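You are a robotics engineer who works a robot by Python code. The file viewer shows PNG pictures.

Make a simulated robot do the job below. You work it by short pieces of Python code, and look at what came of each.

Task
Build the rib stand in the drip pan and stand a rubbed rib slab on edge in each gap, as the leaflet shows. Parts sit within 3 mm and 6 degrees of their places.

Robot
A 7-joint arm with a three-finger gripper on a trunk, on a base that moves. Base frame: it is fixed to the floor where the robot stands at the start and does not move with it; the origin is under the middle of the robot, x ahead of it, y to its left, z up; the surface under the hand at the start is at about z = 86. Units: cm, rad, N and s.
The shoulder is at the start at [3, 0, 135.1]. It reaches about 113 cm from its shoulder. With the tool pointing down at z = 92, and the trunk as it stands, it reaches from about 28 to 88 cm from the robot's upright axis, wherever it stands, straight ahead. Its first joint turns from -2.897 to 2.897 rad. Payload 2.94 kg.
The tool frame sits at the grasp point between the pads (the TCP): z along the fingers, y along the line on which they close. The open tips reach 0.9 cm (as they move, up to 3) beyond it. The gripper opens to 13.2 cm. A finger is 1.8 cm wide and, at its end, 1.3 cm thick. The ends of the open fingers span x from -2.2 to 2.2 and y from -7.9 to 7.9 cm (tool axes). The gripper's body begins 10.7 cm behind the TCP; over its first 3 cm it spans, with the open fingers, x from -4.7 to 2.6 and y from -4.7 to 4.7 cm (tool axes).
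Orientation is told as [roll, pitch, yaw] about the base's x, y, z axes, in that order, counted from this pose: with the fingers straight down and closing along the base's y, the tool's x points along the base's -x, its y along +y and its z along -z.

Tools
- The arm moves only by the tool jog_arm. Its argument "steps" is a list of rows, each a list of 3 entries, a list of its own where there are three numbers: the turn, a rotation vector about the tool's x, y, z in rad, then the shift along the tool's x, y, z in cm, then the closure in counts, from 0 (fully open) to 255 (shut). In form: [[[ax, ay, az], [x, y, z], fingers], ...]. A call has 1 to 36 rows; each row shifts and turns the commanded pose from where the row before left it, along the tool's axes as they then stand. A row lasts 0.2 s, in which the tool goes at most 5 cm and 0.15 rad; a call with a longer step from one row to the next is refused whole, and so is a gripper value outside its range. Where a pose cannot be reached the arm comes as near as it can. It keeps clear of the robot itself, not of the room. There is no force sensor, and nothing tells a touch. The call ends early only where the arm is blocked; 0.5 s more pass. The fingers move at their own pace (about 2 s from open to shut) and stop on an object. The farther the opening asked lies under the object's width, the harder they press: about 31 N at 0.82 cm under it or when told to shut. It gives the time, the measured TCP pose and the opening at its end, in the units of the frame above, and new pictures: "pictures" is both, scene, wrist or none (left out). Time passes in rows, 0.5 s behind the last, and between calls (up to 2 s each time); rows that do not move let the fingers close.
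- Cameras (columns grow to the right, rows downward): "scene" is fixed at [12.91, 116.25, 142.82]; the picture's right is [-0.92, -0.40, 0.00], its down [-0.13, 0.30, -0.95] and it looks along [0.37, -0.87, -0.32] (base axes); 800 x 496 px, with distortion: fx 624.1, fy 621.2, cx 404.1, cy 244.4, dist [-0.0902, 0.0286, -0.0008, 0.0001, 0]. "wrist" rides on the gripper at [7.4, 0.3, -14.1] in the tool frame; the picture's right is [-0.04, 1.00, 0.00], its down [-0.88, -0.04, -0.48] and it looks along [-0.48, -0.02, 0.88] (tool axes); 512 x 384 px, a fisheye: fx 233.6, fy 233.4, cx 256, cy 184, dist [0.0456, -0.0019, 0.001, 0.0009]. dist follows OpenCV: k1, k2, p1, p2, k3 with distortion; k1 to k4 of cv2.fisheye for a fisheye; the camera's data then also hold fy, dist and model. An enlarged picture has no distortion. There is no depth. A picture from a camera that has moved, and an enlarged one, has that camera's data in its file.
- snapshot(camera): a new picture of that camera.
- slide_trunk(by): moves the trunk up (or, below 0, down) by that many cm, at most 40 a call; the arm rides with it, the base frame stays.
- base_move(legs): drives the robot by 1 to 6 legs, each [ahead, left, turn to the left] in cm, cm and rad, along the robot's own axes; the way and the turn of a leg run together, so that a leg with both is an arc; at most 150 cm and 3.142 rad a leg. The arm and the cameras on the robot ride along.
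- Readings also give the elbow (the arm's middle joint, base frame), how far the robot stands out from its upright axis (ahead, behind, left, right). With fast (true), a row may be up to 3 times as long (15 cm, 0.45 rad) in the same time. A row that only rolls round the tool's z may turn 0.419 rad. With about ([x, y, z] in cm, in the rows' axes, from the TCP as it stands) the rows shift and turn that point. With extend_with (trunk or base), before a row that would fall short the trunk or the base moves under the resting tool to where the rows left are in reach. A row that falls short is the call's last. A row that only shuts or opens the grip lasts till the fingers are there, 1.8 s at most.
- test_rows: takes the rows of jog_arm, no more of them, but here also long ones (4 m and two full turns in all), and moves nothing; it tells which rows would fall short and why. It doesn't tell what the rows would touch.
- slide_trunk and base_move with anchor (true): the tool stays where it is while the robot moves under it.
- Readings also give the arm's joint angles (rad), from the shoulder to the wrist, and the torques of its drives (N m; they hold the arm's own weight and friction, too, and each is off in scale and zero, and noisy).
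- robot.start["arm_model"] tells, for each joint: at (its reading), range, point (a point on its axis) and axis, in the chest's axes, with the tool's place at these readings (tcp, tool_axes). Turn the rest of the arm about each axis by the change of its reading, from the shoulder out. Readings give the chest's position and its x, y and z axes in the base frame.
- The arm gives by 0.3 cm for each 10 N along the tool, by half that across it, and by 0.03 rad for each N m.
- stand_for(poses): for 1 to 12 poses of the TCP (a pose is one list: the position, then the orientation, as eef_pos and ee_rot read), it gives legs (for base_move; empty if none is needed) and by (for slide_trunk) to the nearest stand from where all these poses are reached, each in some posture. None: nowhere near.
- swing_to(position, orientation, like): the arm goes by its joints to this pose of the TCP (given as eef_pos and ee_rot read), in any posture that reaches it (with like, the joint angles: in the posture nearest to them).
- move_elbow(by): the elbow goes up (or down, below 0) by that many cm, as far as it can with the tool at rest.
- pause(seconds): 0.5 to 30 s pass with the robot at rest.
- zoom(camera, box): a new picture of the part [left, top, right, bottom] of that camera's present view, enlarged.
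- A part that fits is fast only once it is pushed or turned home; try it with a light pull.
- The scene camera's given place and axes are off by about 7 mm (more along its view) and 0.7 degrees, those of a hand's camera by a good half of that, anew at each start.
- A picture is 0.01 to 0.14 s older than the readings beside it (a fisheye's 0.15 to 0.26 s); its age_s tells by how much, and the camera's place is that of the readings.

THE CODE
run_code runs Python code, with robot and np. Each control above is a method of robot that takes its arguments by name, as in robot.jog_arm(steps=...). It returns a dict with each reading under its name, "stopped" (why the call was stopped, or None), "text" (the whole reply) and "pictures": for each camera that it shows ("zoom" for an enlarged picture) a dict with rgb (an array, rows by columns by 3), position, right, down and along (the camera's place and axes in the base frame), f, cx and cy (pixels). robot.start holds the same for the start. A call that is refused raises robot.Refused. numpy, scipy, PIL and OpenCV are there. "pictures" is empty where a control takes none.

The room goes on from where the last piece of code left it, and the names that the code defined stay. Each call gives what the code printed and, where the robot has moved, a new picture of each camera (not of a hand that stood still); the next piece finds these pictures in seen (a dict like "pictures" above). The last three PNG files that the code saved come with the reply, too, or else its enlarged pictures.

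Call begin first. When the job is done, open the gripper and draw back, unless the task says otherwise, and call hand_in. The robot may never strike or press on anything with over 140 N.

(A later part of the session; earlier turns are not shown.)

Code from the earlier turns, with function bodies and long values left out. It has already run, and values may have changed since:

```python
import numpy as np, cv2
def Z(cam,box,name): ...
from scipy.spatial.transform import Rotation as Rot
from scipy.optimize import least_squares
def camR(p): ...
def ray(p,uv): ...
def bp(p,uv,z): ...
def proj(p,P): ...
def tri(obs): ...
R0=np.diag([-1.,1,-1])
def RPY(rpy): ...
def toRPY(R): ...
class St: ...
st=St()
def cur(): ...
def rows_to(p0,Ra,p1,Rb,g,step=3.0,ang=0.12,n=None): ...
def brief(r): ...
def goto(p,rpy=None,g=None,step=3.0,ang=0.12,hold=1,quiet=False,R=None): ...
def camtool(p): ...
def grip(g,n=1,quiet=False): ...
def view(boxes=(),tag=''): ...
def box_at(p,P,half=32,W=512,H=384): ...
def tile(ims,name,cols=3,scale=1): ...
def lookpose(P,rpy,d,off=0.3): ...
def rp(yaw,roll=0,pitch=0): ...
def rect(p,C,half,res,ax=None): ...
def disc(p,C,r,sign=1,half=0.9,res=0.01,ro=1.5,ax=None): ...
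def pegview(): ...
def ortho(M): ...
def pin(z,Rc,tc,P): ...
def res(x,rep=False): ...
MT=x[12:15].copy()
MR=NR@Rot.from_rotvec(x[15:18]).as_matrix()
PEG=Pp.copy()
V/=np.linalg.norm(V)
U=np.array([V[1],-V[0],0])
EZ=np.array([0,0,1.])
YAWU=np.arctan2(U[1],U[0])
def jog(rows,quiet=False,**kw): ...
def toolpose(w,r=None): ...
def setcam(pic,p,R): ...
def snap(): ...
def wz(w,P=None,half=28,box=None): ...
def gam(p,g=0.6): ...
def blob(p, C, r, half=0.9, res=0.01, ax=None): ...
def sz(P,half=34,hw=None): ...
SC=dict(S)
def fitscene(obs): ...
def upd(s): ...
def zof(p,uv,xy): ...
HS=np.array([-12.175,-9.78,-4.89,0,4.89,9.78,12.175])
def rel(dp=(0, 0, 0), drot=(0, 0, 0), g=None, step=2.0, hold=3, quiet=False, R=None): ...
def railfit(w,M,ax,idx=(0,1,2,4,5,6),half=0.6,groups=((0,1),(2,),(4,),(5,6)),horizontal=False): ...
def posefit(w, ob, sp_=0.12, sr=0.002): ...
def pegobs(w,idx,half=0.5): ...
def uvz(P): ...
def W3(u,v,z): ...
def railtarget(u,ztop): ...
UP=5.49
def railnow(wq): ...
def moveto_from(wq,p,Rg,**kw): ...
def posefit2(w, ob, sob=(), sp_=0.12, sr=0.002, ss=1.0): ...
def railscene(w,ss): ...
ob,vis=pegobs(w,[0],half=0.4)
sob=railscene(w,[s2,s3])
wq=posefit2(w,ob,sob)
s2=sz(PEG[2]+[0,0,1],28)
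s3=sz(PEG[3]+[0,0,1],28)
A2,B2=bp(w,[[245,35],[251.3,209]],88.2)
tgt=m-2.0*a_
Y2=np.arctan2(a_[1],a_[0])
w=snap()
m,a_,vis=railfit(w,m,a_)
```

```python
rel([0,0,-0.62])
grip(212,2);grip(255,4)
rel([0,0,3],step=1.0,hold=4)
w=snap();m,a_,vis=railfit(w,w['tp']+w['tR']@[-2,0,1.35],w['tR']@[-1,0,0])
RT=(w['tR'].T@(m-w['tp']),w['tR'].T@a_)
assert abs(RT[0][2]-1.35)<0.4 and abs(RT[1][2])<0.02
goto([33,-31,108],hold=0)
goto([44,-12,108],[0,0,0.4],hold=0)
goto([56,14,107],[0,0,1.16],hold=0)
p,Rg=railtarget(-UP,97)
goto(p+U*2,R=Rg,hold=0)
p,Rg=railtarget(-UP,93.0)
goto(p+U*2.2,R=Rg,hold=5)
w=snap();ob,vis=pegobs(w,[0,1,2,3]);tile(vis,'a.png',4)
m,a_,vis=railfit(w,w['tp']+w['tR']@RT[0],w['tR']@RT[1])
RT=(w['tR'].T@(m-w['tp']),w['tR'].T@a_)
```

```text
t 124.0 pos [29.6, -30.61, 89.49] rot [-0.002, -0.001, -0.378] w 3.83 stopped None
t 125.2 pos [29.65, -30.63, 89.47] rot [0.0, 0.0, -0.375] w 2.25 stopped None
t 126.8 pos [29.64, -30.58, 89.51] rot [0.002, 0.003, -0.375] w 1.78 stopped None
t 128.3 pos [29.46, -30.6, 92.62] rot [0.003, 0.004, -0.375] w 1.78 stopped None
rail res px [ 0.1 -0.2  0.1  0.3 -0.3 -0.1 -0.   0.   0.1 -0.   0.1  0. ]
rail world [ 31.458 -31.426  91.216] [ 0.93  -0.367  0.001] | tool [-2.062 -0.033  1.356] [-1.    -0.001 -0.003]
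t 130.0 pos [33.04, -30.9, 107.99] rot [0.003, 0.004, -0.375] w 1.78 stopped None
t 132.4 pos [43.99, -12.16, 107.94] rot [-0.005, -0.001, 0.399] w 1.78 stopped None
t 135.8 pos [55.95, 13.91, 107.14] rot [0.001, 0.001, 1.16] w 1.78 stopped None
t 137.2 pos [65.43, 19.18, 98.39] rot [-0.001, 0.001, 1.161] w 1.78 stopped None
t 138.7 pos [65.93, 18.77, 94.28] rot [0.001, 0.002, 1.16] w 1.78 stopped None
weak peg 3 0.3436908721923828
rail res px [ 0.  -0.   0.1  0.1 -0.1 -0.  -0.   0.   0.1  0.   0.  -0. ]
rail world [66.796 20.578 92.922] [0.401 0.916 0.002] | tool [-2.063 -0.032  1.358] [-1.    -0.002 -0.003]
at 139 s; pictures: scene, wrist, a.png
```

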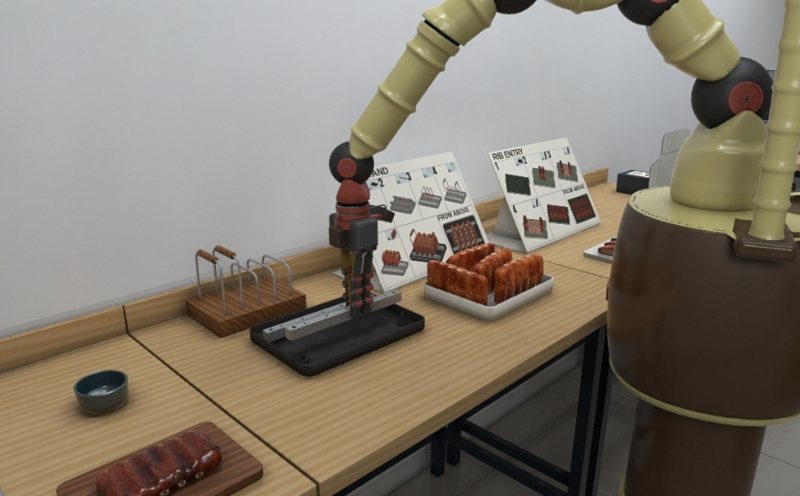

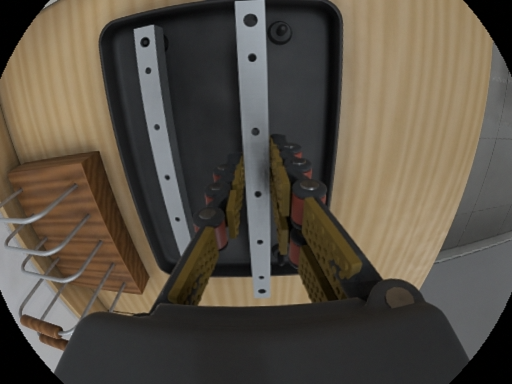

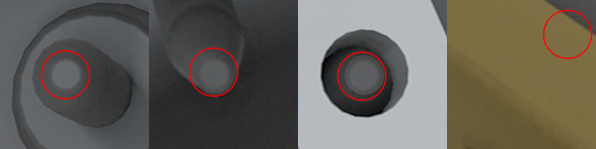

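```python
wq=posefit2(w,ob);railnow(wq)
p,Rg=railtarget(-UP,91.75)
moveto_from(wq,p,Rg,hold=5)
def holeobs(w,Ps,r=0.277,half=0.4):
    ob=[]
    for P in Ps:
        z=wz(w,P,24);h=blob(z,P,r,half=half)
        if h[2]>0.7: ob.append((z,h[0],P))
        else: print('weak hole',h[2])
    return ob
def check2():
    w=snap();ob,vis=pegobs(w,[2],half=0.4)
    s2=sz(PEG[0]+[0,0,1],28);s3=sz(PEG[1]+[0,0,1],28)
    sob=railscene(w,[s2,s3]);wq=posefit2(w,ob,sob);m,a=railnow(wq)
    tile([gam(s2),gam(s3)],'b.png',2)
    return wq,m,a,sob
wq,m,a_,sob=check2()
```

```text
posefit d [0.087 0.    0.026] [-0.517 -1.18   0.057] res (sigma) [-0.2  0.5  0.3 -0.  -0.1 -0.5]
rail holes uvz [ -3.062 -12.131  92.925] [-3.06  12.219 92.972] roll 0.0011035365933361697
t 140.2 pos [63.7, 19.64, 93.05] rot [-0.001, 0.003, 1.159] w 1.78 stopped None
scene hole [398.948 185.547] 0.96 [ -5.307 -12.313  91.645]
scene hole [396.345 180.393] 0.97 [-5.249 12.055 91.632]
posefit d [0.018 0.022 0.095] [ 0.495 -0.788  0.681] res (sigma) [-0.1  0.1 -0.6 -0.2 -0.   0.2]
rail holes uvz [ -5.435 -12.176  91.732] [-5.435 12.174 91.738] roll 0.0014390026174574203
at 140 s; pictures: scene, wrist, b.png
```

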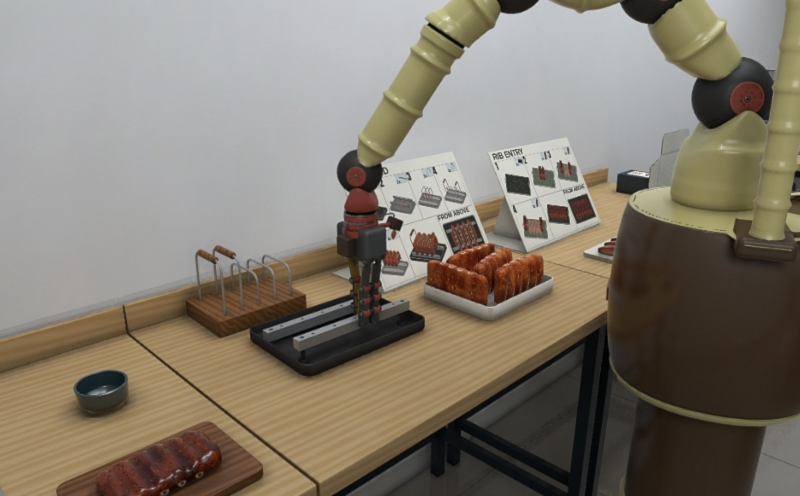

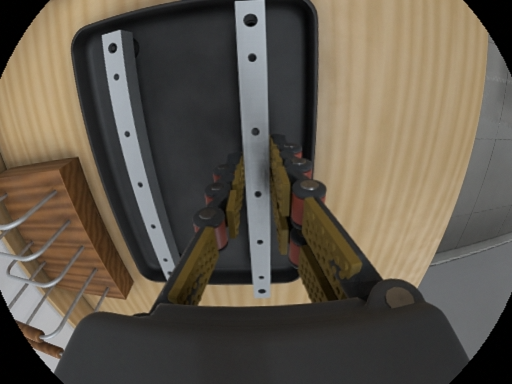

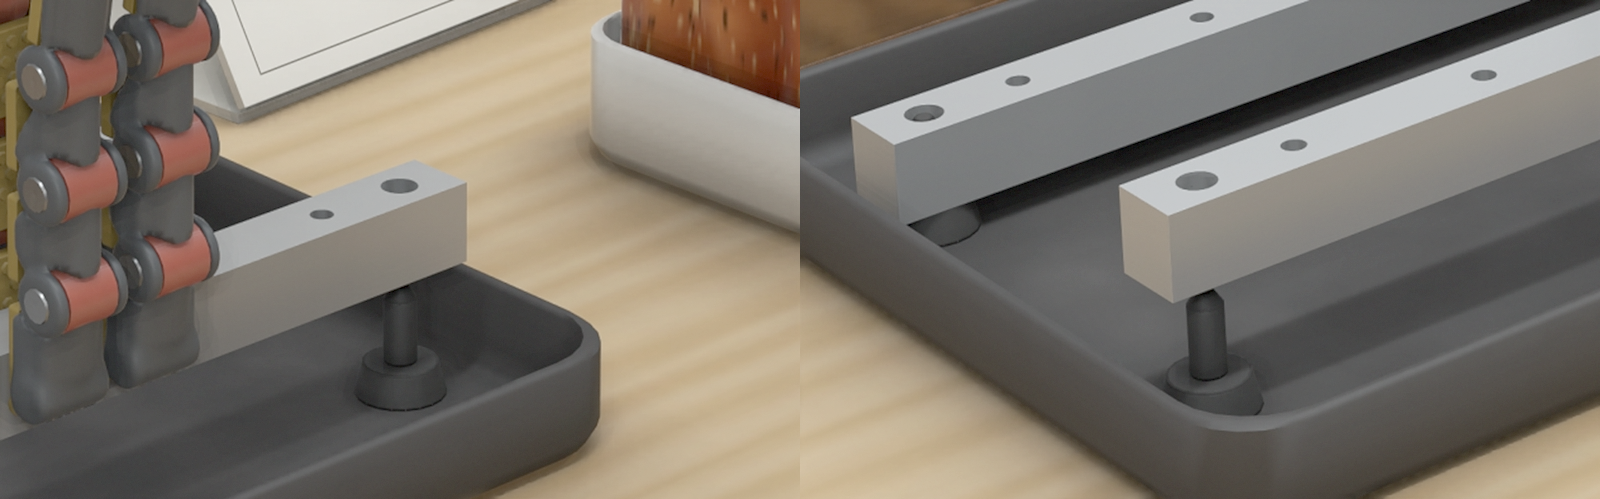

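```python
rel(-0.02*U+[0,0,-1.4],step=0.2,hold=3);print(st.r['joint torques'])
wq,m,a_,sob=check2()
assert abs(m[2]-90.33)<0.2 and abs(a_[2])<0.008
e=uvz(m)-[-UP,0,0]
rel(-e[0]*U-e[1]*V+[0,0,89.2-m[2]],step=0.2,hold=3);print(st.r['joint torques'])
wq,m,a_,sob=check2()
for (s,uv,Q),P in zip(sob,PEG[:2]): print(zof(s,uv,P))
```

```text
t 142.5 pos [63.79, 19.44, 91.78] rot [-0.001, 0.002, 1.161] w 1.78 stopped None
[1.45, -43.73, -14.33, -8.59, -0.54, 0.5, -0.16]
scene hole [399.847 237.583] 0.96 [ -5.453 -12.206  90.416]
scene hole [401.588 235.189] 0.97 [-5.406 12.104 90.455]
posefit d [ 0.006  0.071 -0.006] [ 0.829 -0.551 -0.206] res (sigma) [-0.   0.1 -0.4 -0.3  0.1  0.2]
rail holes uvz [ -5.407 -12.235  90.4  ] [-5.428 12.115 90.463] roll 0.0011119516414474391
t 144.6 pos [63.73, 19.57, 90.61] rot [-0.003, 0.002, 1.161] w 1.78 stopped None
[-1.03, -41.17, -12.62, -7.89, -0.29, 0.93, 0.1]
scene hole [401.575 281.493] 0.94 [ -5.388 -12.32   89.249]
scene hole [405.551 286.057] 0.94 [-5.411 12.081 89.279]
posefit d [0.02  0.028 0.062] [-0.492 -0.182  0.398] res (sigma) [-0.1  0.1 -0.6 -0.   0.1 -0.1]
rail holes uvz [ -5.484 -12.214  89.315] [-5.503 12.136 89.336] roll 0.0031354452429106783
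(np.float64(89.32793856633967), np.float64(0.03806930920752724))
(np.float64(89.34082309820627), np.float64(0.038716250860182655))
at 145 s; pictures: scene, wrist, b.png
```

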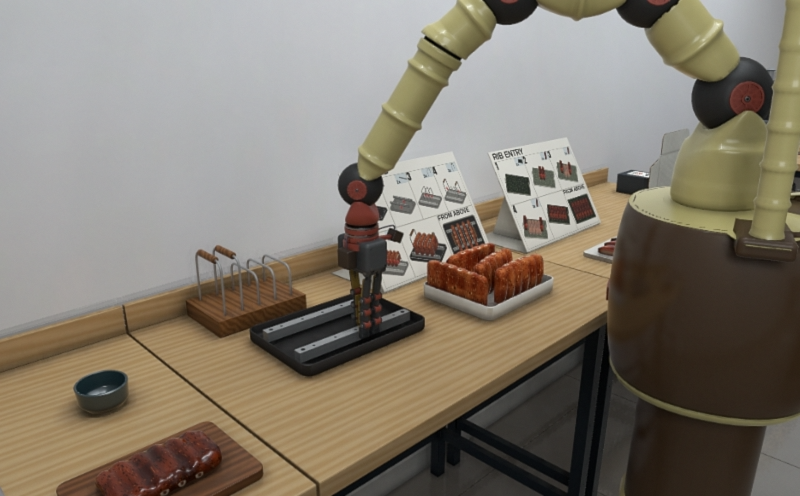

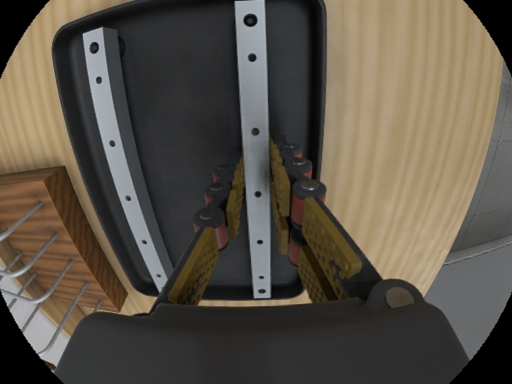

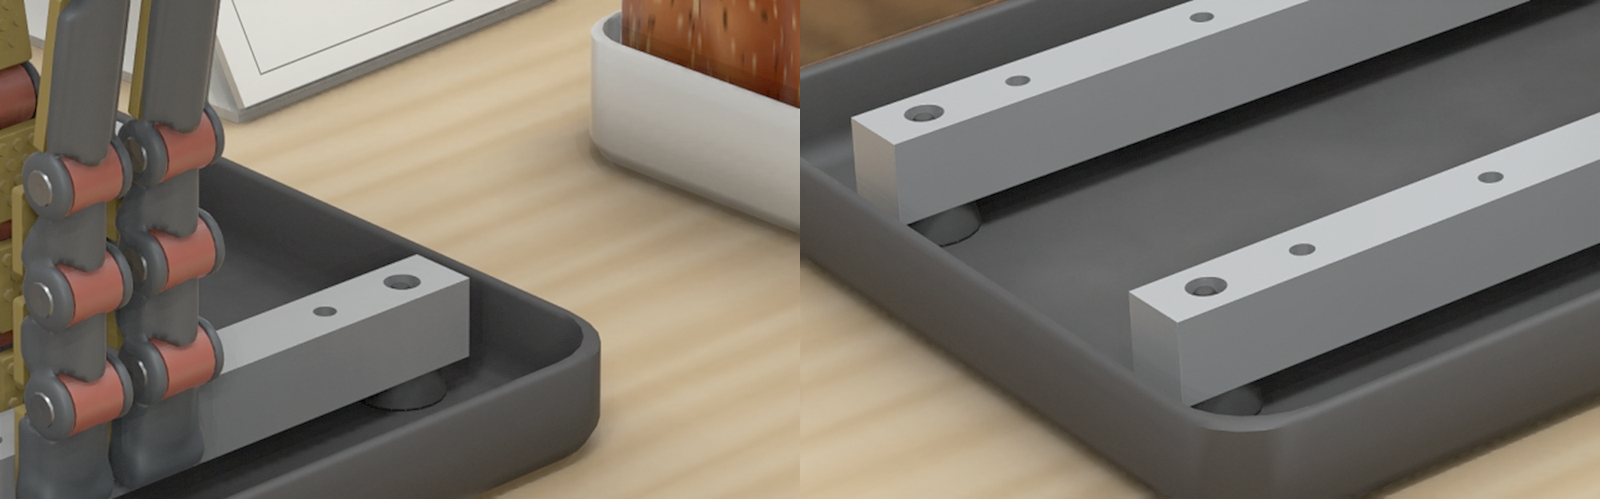

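```python
rel([0,0,-0.2],step=0.15,hold=3);rel([0,0,0.25],step=0.15,hold=1)
grip(195,3)
rel([0,0,8],hold=0)
goto(W3(-8,0,112),[0,0,YAWU],g=0,hold=5)
w=snap();ob,vis=pegobs(w,[0,1,2,3]);wq=posefit2(w,ob)
HZ=89.32
HOL={}
for iu,u in enumerate([-UP,UP]):
    for k in range(1,6):
        P=W3(u,HS[k],HZ);z=wz(wq,P,24);h=blob(z,P,0.277,half=0.4);HOL[iu,k]=h[4];print(iu,k,uvz(h[4]),round(h[1],3),round(h[2],2))
for uv in [[609,300],[610,330],[612,370],[630,200],[615,250]]:
    d=ray(SC,uv)[0];o=SC['position'];n=np.array([d[1],-d[0]])/np.hypot(d[0],d[1]);t=(np.array([0.4,0.1])-o[:2])@d[:2]/(d[:2]@d[:2])
    print('barrel radius',abs((np.array([0.4,0.1])-o[:2])@n),'z',o[2]+t*d[2])
print('edge',bp(SC,[[318,480],[460,400],[606,313]],86.2)@np.c_[U,V])
for pose in [[*W3(24,16,99),0,0,YAWU]]:
    print(robot.stand_for(poses=[list(map(float,pose))])['text'])
Z('scene',[380,330,640,490],'a.png')
```

```text
t 145.7 pos [63.74, 19.58, 90.6] rot [-0.001, 0.003, 1.161] w 1.78 stopped None
t 146.4 pos [63.76, 19.59, 90.6] rot [-0.001, 0.002, 1.161] w 1.78 stopped None
t 147.6 pos [63.79, 19.71, 90.58] rot [0.0, 0.003, 1.161] w 3.16 stopped None
t 148.9 pos [63.64, 19.67, 98.66] rot [-0.001, 0.003, 1.161] w 3.16 stopped None
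t 152.8 pos [62.44, 22.54, 111.8] rot [-0.004, 0.001, -0.41] w 13.19 stopped None
posefit d [-0.012 -0.039  0.049] [-0.695  1.33  -0.071] res (sigma) [-0.3 -0.   0.5 -0.   0.3  0.2 -0.6 -0.1]
0 1 [-5.486 -9.787 89.32 ] 0.279 0.95
0 2 [-5.486 -4.891 89.32 ] 0.279 0.96
0 3 [-5.488  0.001 89.32 ] 0.279 0.96
0 4 [-5.489  4.898 89.32 ] 0.279 0.95
0 5 [-5.49   9.792 89.32 ] 0.278 0.94
1 1 [ 5.486 -9.792 89.32 ] 0.276 0.94
1 2 [ 5.485 -4.895 89.32 ] 0.278 0.95
1 3 [ 5.486 -0.    89.32 ] 0.278 0.96
1 4 [ 5.49   4.897 89.32 ] 0.277 0.96
1 5 [ 5.491  9.787 89.32 ] 0.278 0.95
barrel radius 19.839727773168025 z 95.1990232659563
barrel radius 18.97750652479293 z 88.85196905683529
barrel radius 17.630681063183133 z 80.06136860948297
barrel radius 18.16285222471043 z 115.17558700812944
barrel radius 19.80615312046562 z 105.4125442113509
edge [[22.799 74.373]
 [23.311 45.516]
 [24.791 -3.149]]
legs: [[30.0, 30.0, 0.0]]
by: 10.0
at 153 s; pictures: scene, wrist, a.png
```

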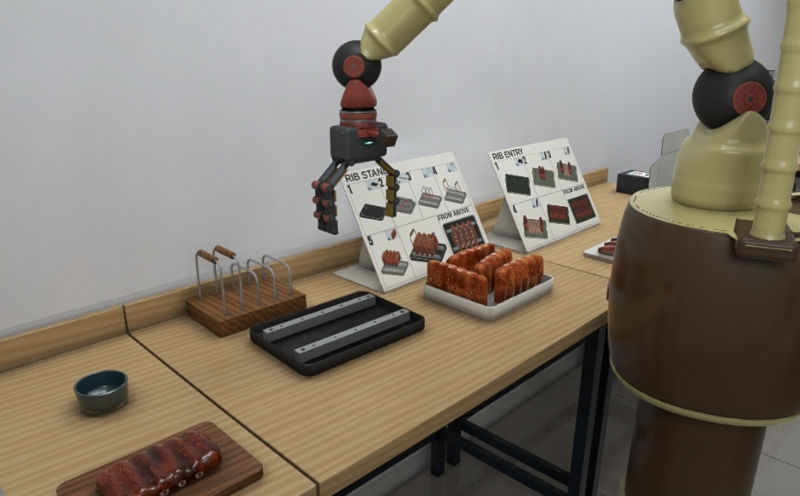

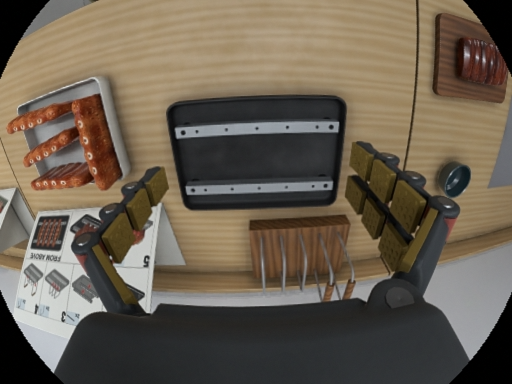

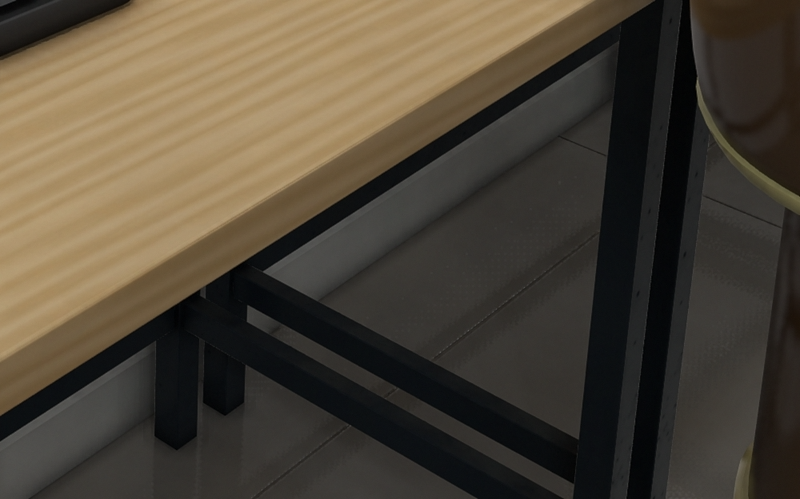

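```python
goto(W3(-12,-10,116),hold=0)
d=36*V-1.0*U;h=0.003
leg=[float(d[0]*np.cos(h)+d[1]*np.sin(h)),float(-d[0]*np.sin(h)+d[1]*np.cos(h)),0.0];print(leg)
r=robot.base_move(legs=[leg]);st.r=r;print(r['text'])
```

```text
t 154.1 pos [54.56, 14.67, 116.21] rot [0.0, 0.001, -0.41] w 13.19 stopped None
[13.613963792528526, 33.341565497974486, 0.0]
t: 156.9
eef_pos: [68.26, 48.48, 116.09]
ee_rot: [-0.005, 0.001, -0.408]
grip_width: 13.19
joint angles: [-0.279, 0.152, 0.595, 1.63, -0.003, 0.764, 0.689]
joint torques: [0.66, -31.99, -12.55, -11.93, -0.05, -0.2, -0.23]
elbow: [37.3, 39.67, 170.39]
trunk travel left (down, up): [-41.0, 13.0]
robot x, y, heading: [13.77, 33.82, 0.002]
stands out: [60.9, 28.6, 27.8, 27.0]
chest position: [14.29, 33.8, 134.5]
chest axes: [[1.0, 0.001, -0.0047], [-0.001, 1.0, -0.0028], [0.0047, 0.0028, 1.0]]
at 157 s; pictures: scene, wrist
```

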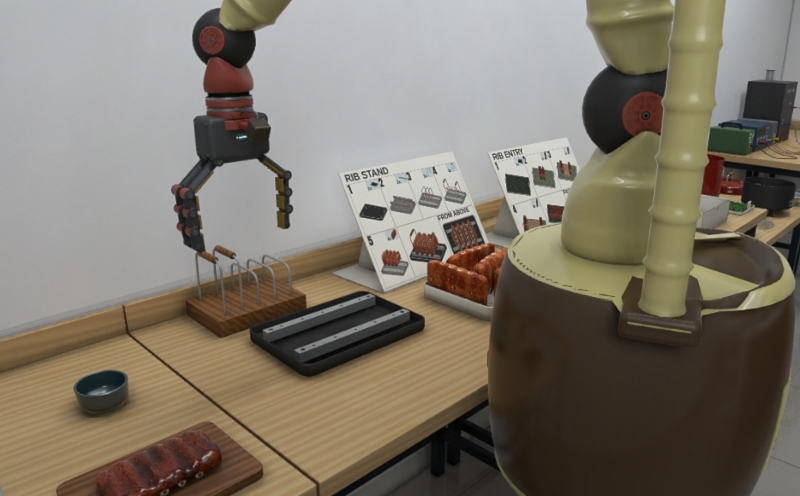

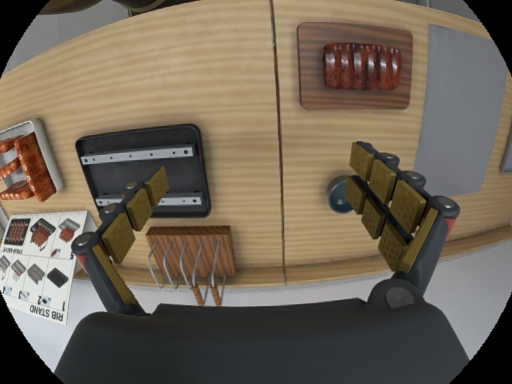

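```python
goto(W3(10,8,112),[0,0,YAWU],hold=5)
w=snap();ob,vis=pegobs(w,[2,3],half=0.9);ob+=holeobs(w,[HOL[0,1],HOL[0,5],HOL[1,2]],half=0.9);wa=posefit2(w,ob,sp_=0.5,sr=0.005)
za=wz(wa,W3(23,8,94),62)
sb=sz(W3(23,8,95),48)
tile([za],'a.png',scale=2);tile([sb],'b.png',scale=2)
```

```text
t 160.8 pos [82.02, 22.43, 111.98] rot [-0.004, 0.001, -0.408] w 13.19 stopped None
posefit d [ 0.101  0.056 -0.089] [-1.876  2.341 -0.412] res (sigma) [-0.2 -0.4 -1.2 -0.6  0.3 -0.2  0.9 -0.3  0.1  1.2]
at 161 s; pictures: scene, wrist, a.png, b.png
```

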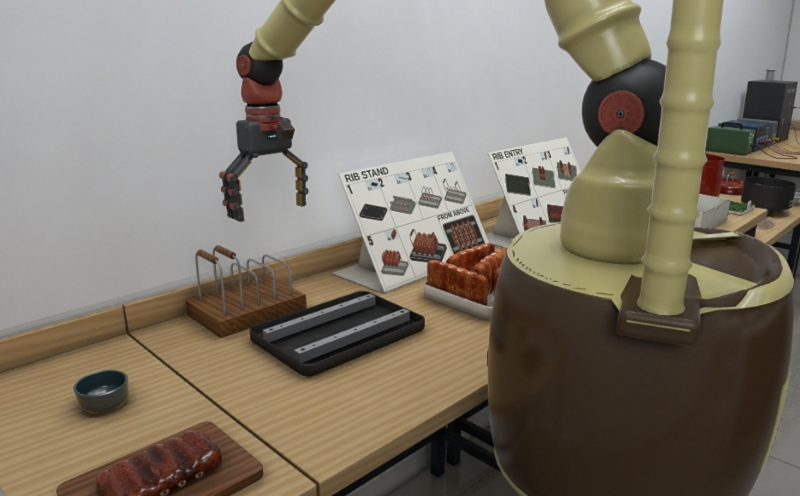

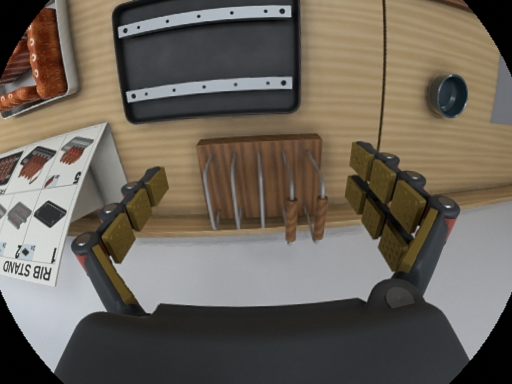

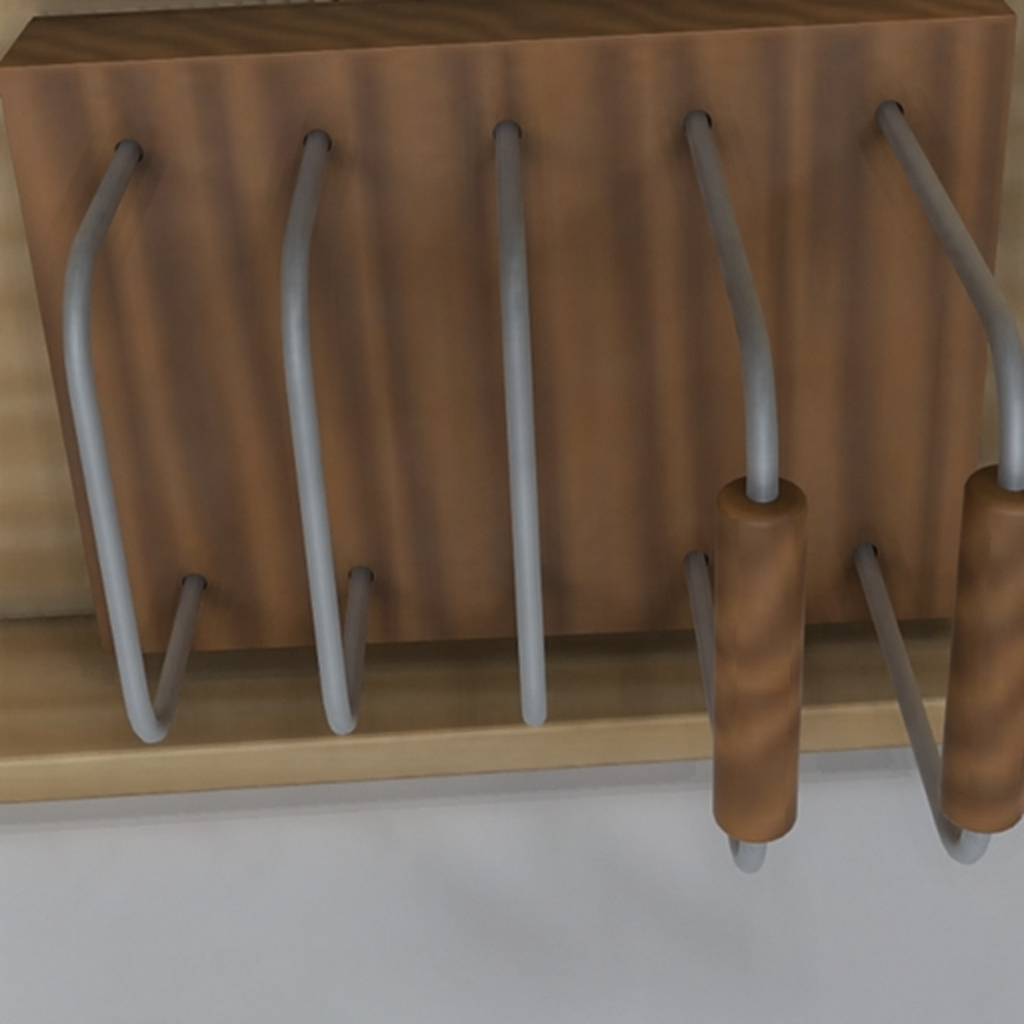

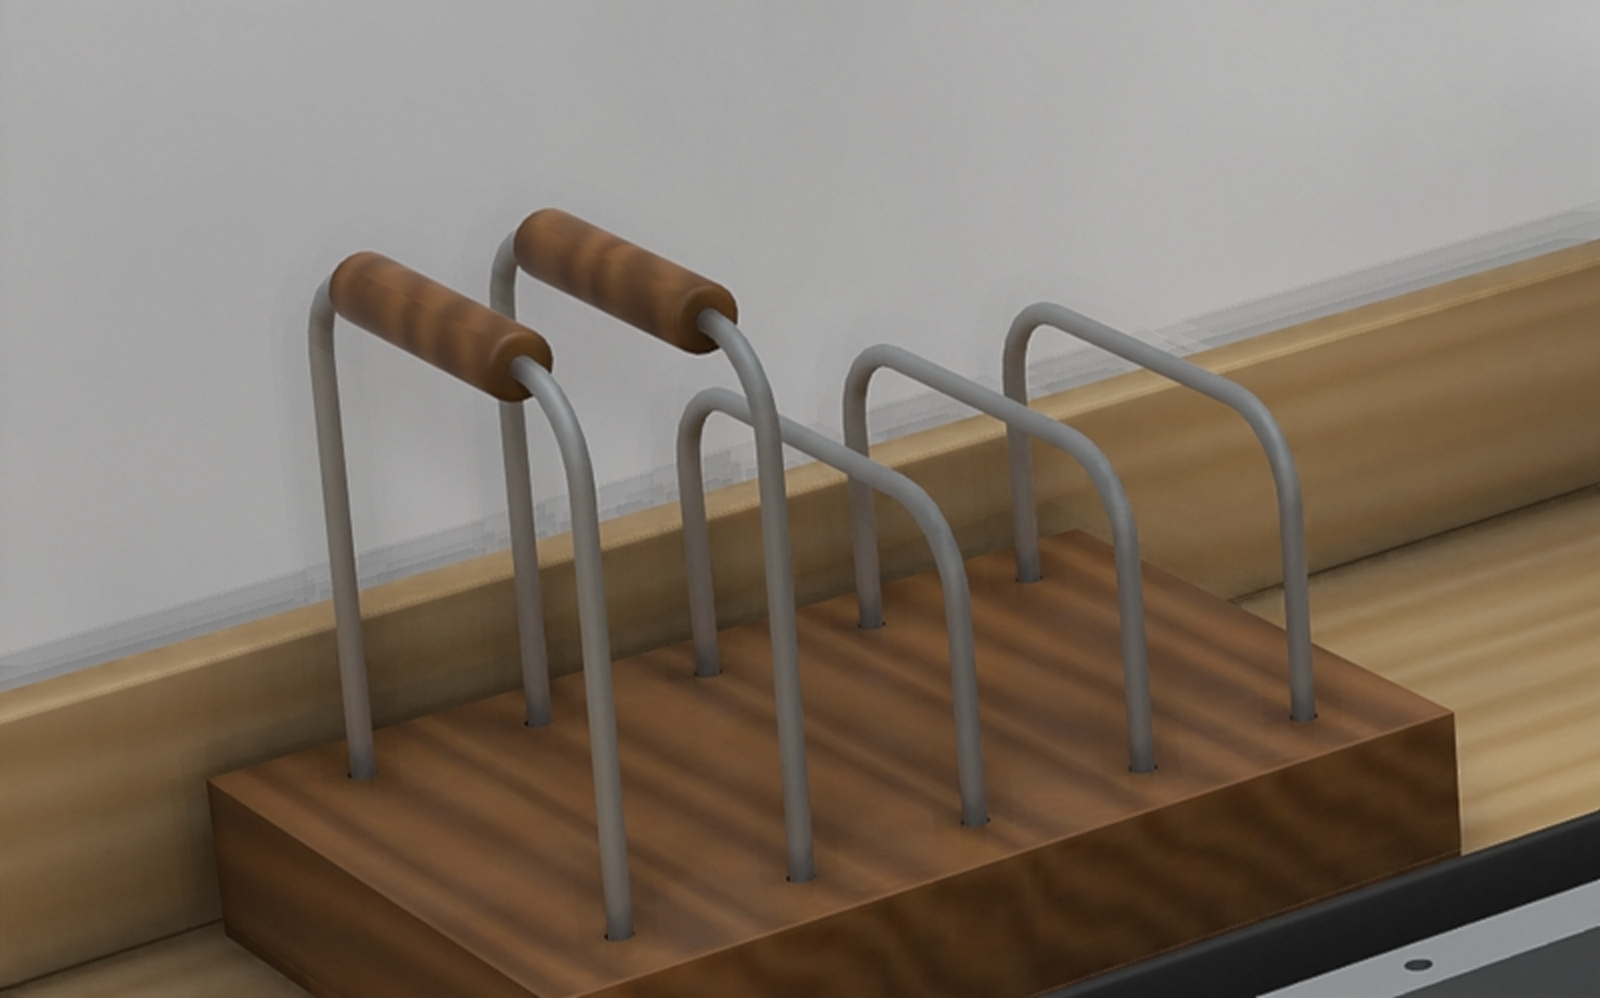

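```python
h2=lambda uv:(np.array(uv,float)+0.5)/2-0.5
NF=[];FF=[]
for a,b in zip([(129,154),(317,144),(507,134),(698,124),(890,114)],[(1303,716),(1143,768),(975,821),(801,878),(620,936)]):
    X,e=tri([(za,h2(a)),(sb,h2(b))]);NF.append(X);print(uvz(X),np.round(e,1))
for a,b in zip([(194,583),(361,575),(529,567),(696,559),(865,551)],[(1028,578),(872,625),(707,673),(538,723),(361,775)]):
    X,e=tri([(za,h2(a)),(sb,h2(b))]);FF.append(X);print(uvz(X),np.round(e,1))
NF=np.array(NF);FF=np.array(FF);print(np.linalg.norm(NF-FF,axis=1))
def planehit(p,uv,P0,n):
    d=ray(p,uv)[0];o=p['position'];return o+d*((P0-o)@n/(d@n))
for k,uv in [(0,(1140,353)),(1,(975,395)),(2,(820,447)),(3,(625,280)),(4,(440,326))]:
    a=(FF[k]-NF[k]);n=np.cross(EZ,a);print(k,uvz(planehit(sb,h2(uv),NF[k],n)))
print('block corners',uvz(bp(sb,h2([(1454,712),(208,780),(1080,530)]),NF[:,2].mean())))
print('wall base',uvz(bp(sb,h2([(1599,487),(1240,600),(10,995)]),86.2)))
```

```text
[16.864  0.159 89.686] [0.5 0.5]
[16.788  4.142 89.68 ] [0.6 0.6]
[16.707  8.152 89.707] [0.5 0.5]
[16.638 12.151 89.689] [0.6 0.6]
[16.558 16.144 89.703] [0.7 0.8]
[27.82   0.324 89.677] [0.2 0.3]
[27.725  4.322 89.675] [0.6 0.7]
[27.644  8.348 89.688] [0.4 0.4]
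[27.571 12.322 89.682] [0.2 0.3]
[27.498 16.324 89.682] [0.1 0.1]
[10.958 10.938 10.939 10.935 10.942]
0 [22.38   0.242 96.477]
1 [22.435  4.235 96.487]
2 [21.779  8.243 96.512]
3 [ 21.679  12.23  101.133]
4 [ 21.587  16.227 101.136]
block corners [[14.84  -2.345 89.693]
 [29.377 18.794 89.693]
 [29.572 -2.085 89.693]]
wall base [[ 31.363 -17.678  86.2  ]
 [ 30.975  -7.012  86.2  ]
 [ 29.512  23.361  86.2  ]]
at 161 s; pictures: none, as the robot has not moved
```

```python
from scipy.ndimage import map_coordinates, gaussian_filter1d
HA=5.488;RC=2.0;RW=0.25
def hoop_pts(L,rc=None,step=0.35,skipbar=0.0):
    rc=rc or RC;P=[];T=[]
    for sg in (-1,1):
        for zz in np.arange(rc,L,step): P.append([sg*HA,0,-zz]);T.append([0,0,1])
        for th in np.linspace(0,np.pi/2,9)[1:-1]:
            P.append([sg*(HA-rc+rc*np.cos(th)),0,-rc+rc*np.sin(th)]);T.append([-sg*np.sin(th),0,np.cos(th)])
        for xx in np.arange(max(skipbar,0.17),HA-rc,step): P.append([sg*xx,0,0]);T.append([1,0,0])
    return np.array(P,float),np.array(T,float)
def wire_meas(p,P,T,search,rw=None):
    rw=np.broadcast_to(rw if rw is not None else RW,len(P))
    im=p.get('_f')
    if im is None: im=p['_f']=np.sqrt(p['rgb'].astype(np.float32))*16
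    uv=proj(p,P);t=proj(p,P+0.05*T)-uv;tl=np.linalg.norm(t,axis=1);t/=tl[:,None];n=np.c_[-t[:,1],t[:,0]]
    out=[];H,Wd=im.shape[:2]
    for i in range(len(P)):
        d=P[i]-p['position'];side=np.cross(d,T[i]);sn=np.linalg.norm(side)/np.linalg.norm(d)
        if sn<0.04: continue
        side/=np.linalg.norm(side);hw=abs((proj(p,P[i]+side*rw[i])[0]-uv[i])@n[i]);sc=hw/rw[i]
        S_=search*sc;o=np.arange(-(hw+S_+4),hw+S_+4,0.25)
        q=uv[i]+o[:,None]*n[i]
        if q.min()<3 or q[:,0].max()>Wd-4 or q[:,1].max()>H-4: continue
        pr=np.mean([np.stack([map_coordinates(im[...,c],[q[:,1]+k*t[i,1],q[:,0]+k*t[i,0]],order=1) for c in range(3)],1) for k in (-2,-1,0,1,2)],0)
        G=np.linalg.norm(gaussian_filter1d(pr,3,axis=0,order=1),axis=1)*4
        cs=np.arange(-S_,S_+0.01,0.25);gl=np.interp(cs-hw,o,G);gr=np.interp(cs+hw,o,G)
        s=np.sqrt(gl*gr)+0.15*(gl+gr);c=cs[s.argmax()];e=[];gs=[]
        for ee in (c-hw,c+hw):
            mk=np.abs(o-ee)<=max(1.5,0.12*hw);j=np.where(mk)[0][G[mk].argmax()]
            a,b,cc=G[j-1:j+2];dl=0.5*(a-cc)/(a-2*b+cc) if (b>=a and b>=cc and a-2*b+cc<0) else 0
            e.append(o[j]+dl*0.25);gs.append(b)
        if min(gs)<1.5: continue
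        out.append((i,uv[i]+n[i]*(e[0]+e[1])/2,n[i],(e[1]-e[0])/2/sc,sc))
    return out
def hoopfit(pics,C,Rh,L,masks=None,searches=(0.4,0.15,0.08),prior=(0.5,0.03),extra=None,skipbar=0,rc=None,verbose=True):
    Q,T=hoop_pts(L,rc,skipbar=skipbar);C0=np.array(C,float);R0_=Rh.copy();x=np.zeros(6)
    un=lambda x:(C0+x[:3],Rot.from_rotvec(x[3:]).as_matrix()@R0_)
    for se in searches:
        C,Rh=un(x);ms=[]
        for k,p in enumerate(pics):
            mk=np.ones(len(Q),bool) if masks is None or masks[k] is None else masks[k](Q)
            idx=np.where(mk)[0];o=wire_meas(p,C+Q[idx]@Rh.T,T[idx]@Rh.T,se)
            ms.append((idx[[a[0] for a in o]],np.array([a[1] for a in o]).reshape(-1,2),np.array([a[2] for a in o]).reshape(-1,2),np.array([a[3] for a in o]),np.array([a[4] for a in o])))
        def f(x,split=False):
            C,Rh=un(x);e=[((proj(p,C+Q[m[0]]@Rh.T)-m[1])*m[2]).sum(1)/m[4]/0.012 if len(m[0]) else np.zeros(0) for p,m in zip(pics,ms)]
            if split: return e
            return np.r_[np.concatenate(e),x[:3]/prior[0],x[3:]/prior[1],extra(C,Rh) if extra else []]
        so=least_squares(f,x,loss='soft_l1',x_scale=[1,1,1,.1,.1,.1]);so=least_squares(f,so.x,loss='cauchy',x_scale=[1,1,1,.1,.1,.1]);x=so.x
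    C,Rh=un(x);vis=[]
    for p,m,e in zip(pics,ms,f(x,True)):
        im=gam(p).copy()
        for uv in proj(p,C+Q@Rh.T): cv2.circle(im,tuple(int(round(t)) for t in uv),1,(0,0,255),-1)
        for uv,ee in zip(m[1],e): cv2.circle(im,tuple(int(round(t)) for t in uv),2,(0,255,0) if abs(ee)<2 else (255,0,0),-1)
        vis.append(im)
        if verbose and len(e): print(' n',len(e),'inl',(abs(e)<2).sum(),'med |e| cm',round(np.median(abs(e))*0.012,4),'rw',round(np.median(m[3]),3))
    return C,Rh,vis
BA=(FF-NF).mean(0);BA[2]=0;BA/=np.linalg.norm(BA);BN=np.cross(EZ,BA);RB=np.c_[BA,BN,EZ];YB=np.arctan2(BA[1],BA[0])
HC=(NF+FF)/2;HC[:3,2]=96.49;HC[3:,2]=101.14
for rc in (1.8,2.0,2.2):
    C,Rh,vis=hoopfit([za,sb],HC[0],RB,6.6,rc=rc);print(rc,uvz(C),Rot.from_matrix(RB.T@Rh).as_rotvec())
    if rc==2.0: tile(vis,'a.png',2)
```

```text
n 63 inl 55 med |e| cm 0.01 rw 0.236
 n 64 inl 47 med |e| cm 0.0082 rw 0.245
1.8 [22.241  0.267 96.497] [ 0.004  0.007 -0.004]
 n 62 inl 50 med |e| cm 0.0072 rw 0.235
 n 62 inl 61 med |e| cm 0.0047 rw 0.245
2.0 [22.268  0.26  96.492] [ 0.002  0.004 -0.003]
 n 58 inl 44 med |e| cm 0.0093 rw 0.236
 n 58 inl 46 med |e| cm 0.0066 rw 0.246
2.2 [22.276  0.261 96.497] [-0.     0.002 -0.002]
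at 161 s; pictures: a.png
```

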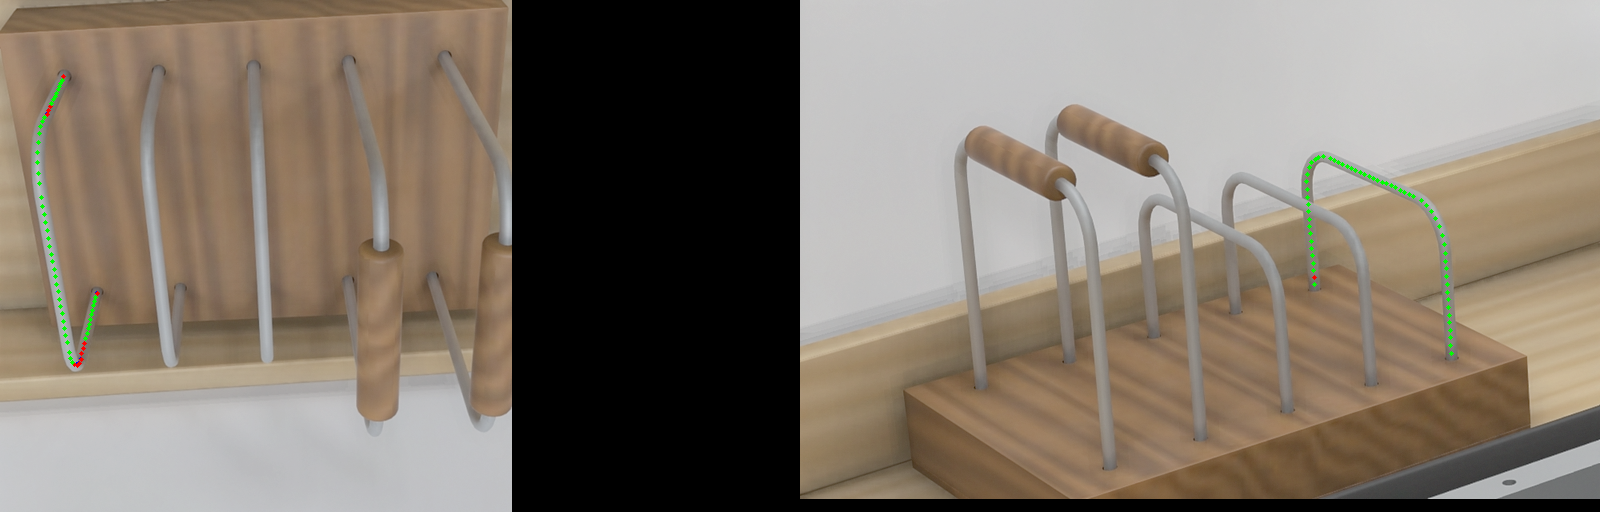

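```python
RW=0.245
HC[0]=C
RG=RPY([0,0,YB])
goto(HC[0]+[0,0,9],R=RG,g=208,hold=1)
goto(HC[0]+[0,0,4.5],R=RG,hold=5)
def hoopview(k,L,skipbar=0):
    w=snap()
    z1=wz(w,HC[k]-BA*4.5-[0,0,1],36);z2=wz(w,HC[k]+BA*3,36)
    return w,z1,z2
w,z1,z2=hoopview(0,6.6)
tile([z1,z2],'a.png',2)
print(uvz(w['tp']),toRPY(w['tR']))
```

```text
t 162.7 pos [90.23, 10.71, 105.66] rot [0.009, 0.001, -0.4] w 2.43 stopped None
t 165.0 pos [90.23, 10.58, 100.79] rot [-0.003, -0.001, -0.398] w 2.43 stopped None
[ 22.4     0.273 100.777] [-0.004 -0.002 -0.399]
at 165 s; pictures: scene, wrist, a.png
```

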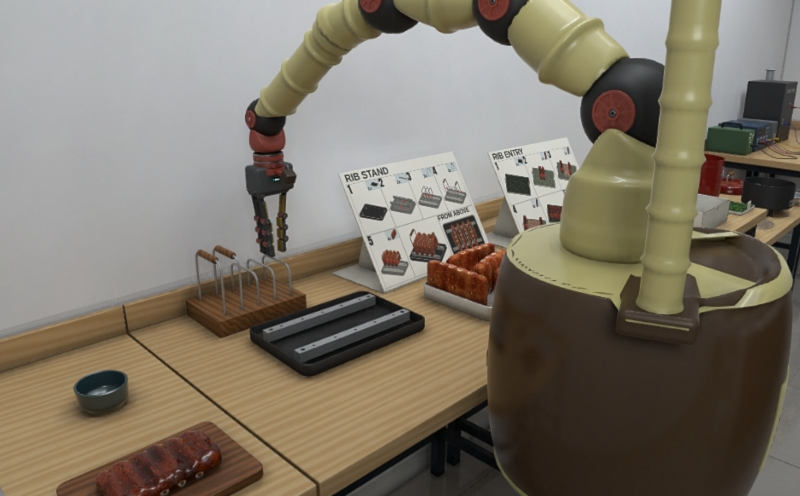

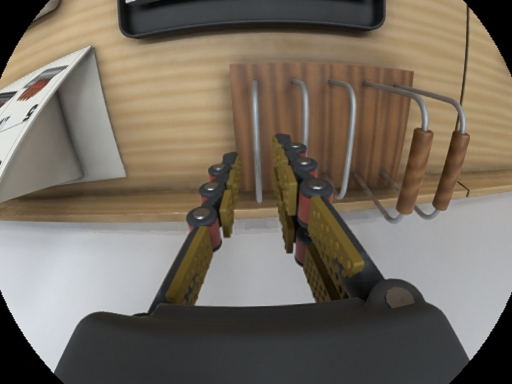

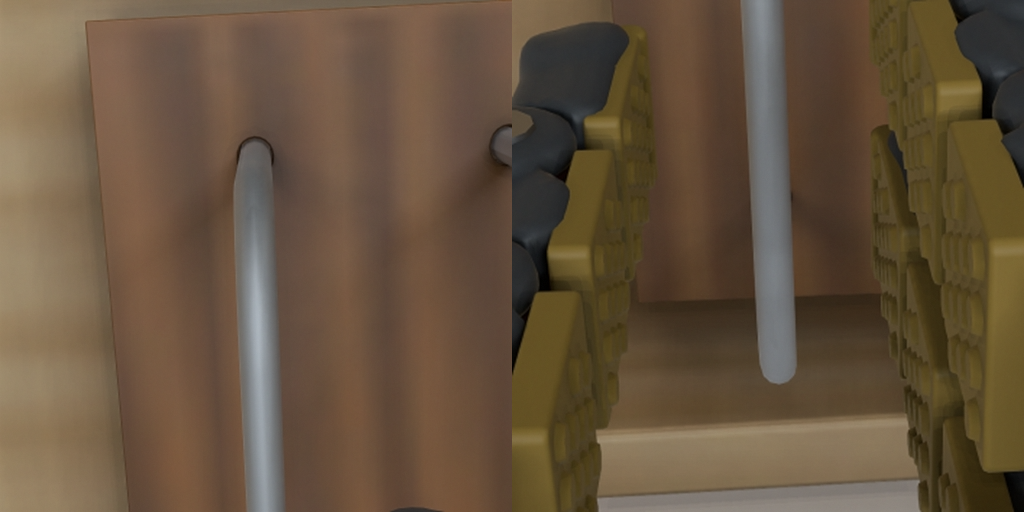

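```python
HP={}
for k in range(5):
    L=HC[k][2]-89.9
    C,Rh,vis=hoopfit([za,sb],HC[k],RB,L,skipbar=0 if k<3 else 3.6,verbose=False,prior=(0.2,0.01));HP[k]=(C,Rh,L);print(k,uvz(C),Rot.from_matrix(RB.T@Rh).as_rotvec())
def toolfit(w,pics,ks,searches=(0.3,0.12),ob=()):
    P=[];T=[]
    for k in ks:
        C,Rh,L=HP[k];Q,t=hoop_pts(L,skipbar=0 if k<3 else 3.6);P.append(C+Q@Rh.T);T.append(t@Rh.T)
    P=np.vstack(P);T=np.vstack(T);x=np.zeros(6)
    un=lambda x:(w['tp']+x[:3],Rot.from_rotvec(x[3:]).as_matrix()@w['tR'])
    for se in searches:
        p,R=un(x);ms=[]
        for z in pics:
            o=wire_meas(setcam(z,p,R),P,T,se)
            ms.append((np.array([a[0] for a in o],int),np.array([a[1] for a in o]).reshape(-1,2),np.array([a[2] for a in o]).reshape(-1,2),np.array([a[4] for a in o])))
        def f(x):
            p,R=un(x)
            return np.r_[np.concatenate([((pin(z,R@MR,p+R@MT,P[m[0]])-m[1])*m[2]).sum(1)/m[3]/0.02 for z,m in zip(pics,ms)]+[(pin(z,R@MR,p+R@MT,Pw)[0]-uv)/0.5 for z,uv,Pw in ob]),x[:3]/0.1,x[3:]/0.002]
        so=least_squares(f,x,loss='soft_l1',x_scale=[1,1,1,.02,.02,.02]);so=least_squares(f,so.x,loss='cauchy',x_scale=[1,1,1,.02,.02,.02]);x=so.x
    e=so.fun[:-6];print('toolfit d',x[:3],x[3:]*1000,'n',len(e),'inl',(abs(e)<1.5).sum(),'med',np.median(abs(e))*0.02)
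    p,R=un(x);q=setcam(w,p,R);q['tp']=p;q['tR']=R;return q
def intool(wq,C,Rh):
    c=wq['tR'].T@(C-wq['tp']);rv=Rot.from_matrix(R0.T@wq['tR'].T@Rh).as_rotvec();print('hoop in tool',c,'rot',rv*1000);return c,wq['tR'].T@Rh
z3=wz(w,HC[2],70)
wq=toolfit(w,[z1,z2,z3],[0,1,2]);intool(wq,*HP[0][:2])
moveto_from(wq,HP[0][0]+[0,0,1.5],RG,step=1,hold=4)
w,z1,z2=hoopview(0,6.6);z3=wz(w,HC[2],75)
wq=toolfit(w,[z1,z2,z3],[0,1,2]);intool(wq,*HP[0][:2])
tile([z2,z3,sz(HC[0],35)],'a.png',3)
```

```text
0 [22.268  0.26  96.491] [ 0.002  0.004 -0.003]
1 [22.196  4.264 96.509] [ 0.001  0.007 -0.003]
2 [22.138  8.258 96.513] [-0.004  0.001 -0.001]
3 [ 22.062  12.081 101.017] [ 0.009 -0.004 -0.002]
4 [ 22.011  16.063 101.008] [ 0.011 -0.003 -0.002]
toolfit d [-0.077  0.018  0.049] [-1.774 -0.554 -2.552] n 165 inl 134 med 0.008160312469180319
hoop in tool [0.068 0.024 4.334] rot [6.814 7.323 2.283]
t 166.5 pos [90.08, 10.59, 97.98] rot [0.001, 0.005, -0.39] w 2.43 stopped None
toolfit d [0.    0.119 0.07 ] [-0.524 -1.722 -2.07 ] n 161 inl 129 med 0.008666967305472935
hoop in tool [-0.03  -0.122  1.534] rot [ 0.41   0.97  -6.404]
at 167 s; pictures: scene, wrist
```

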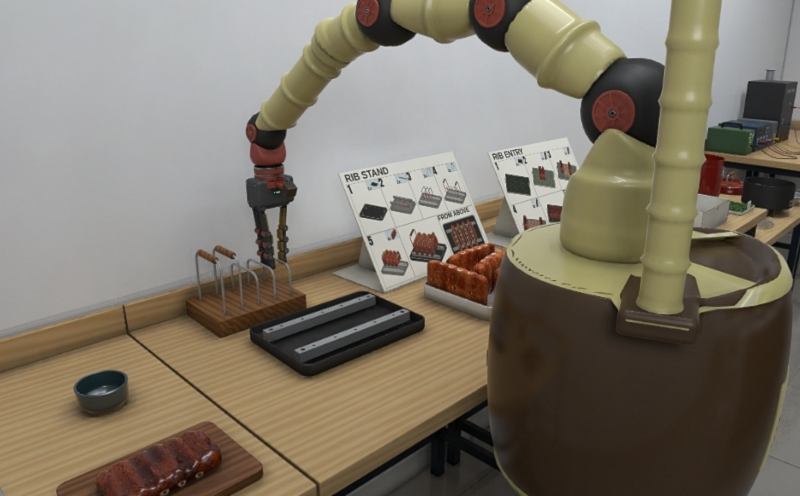

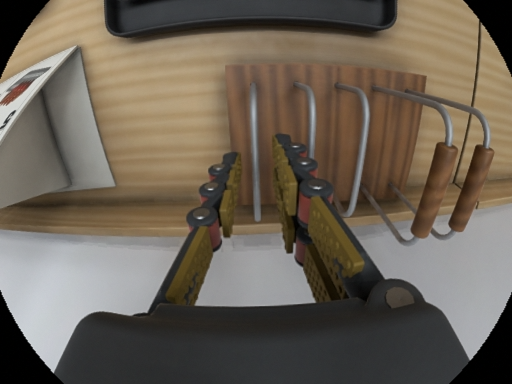

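```python
rel(-0.09*BN,[0,0,-0.005],hold=3)
grip(235,2);grip(255,4)
w,z1,z2=hoopview(0,6.6);z3=wz(w,HC[2],75)
wq=toolfit(w,[z1,z2,z3],[1,2])
s0=sz(HC[0]-[0,0,3],40)
rel([0,0,1.0],step=0.25,hold=2);print(st.r['joint torques'])
s1=sz(HC[0]-[0,0,3],40)
tile([s0,s1],'a.png',2)
```

```text
t 167.4 pos [90.19, 10.59, 98.04] rot [0.004, 0.008, -0.4] w 2.43 stopped None
t 168.6 pos [90.17, 10.58, 98.01] rot [-0.003, 0.002, -0.4] w 1.0 stopped None
t 170.4 pos [90.22, 10.56, 97.98] rot [-0.002, 0.004, -0.4] w 0.45 stopped None
toolfit d [-0.136  0.079 -0.   ] [-0.254 -4.76  -3.819] n 103 inl 99 med 0.004895775017456626
t 171.7 pos [90.11, 10.62, 99.07] rot [-0.003, 0.0, -0.4] w 0.45 stopped None
[0.28, -49.97, -15.73, -12.54, -0.17, 0.42, -0.27]
at 172 s; pictures: scene, wrist, a.png
```

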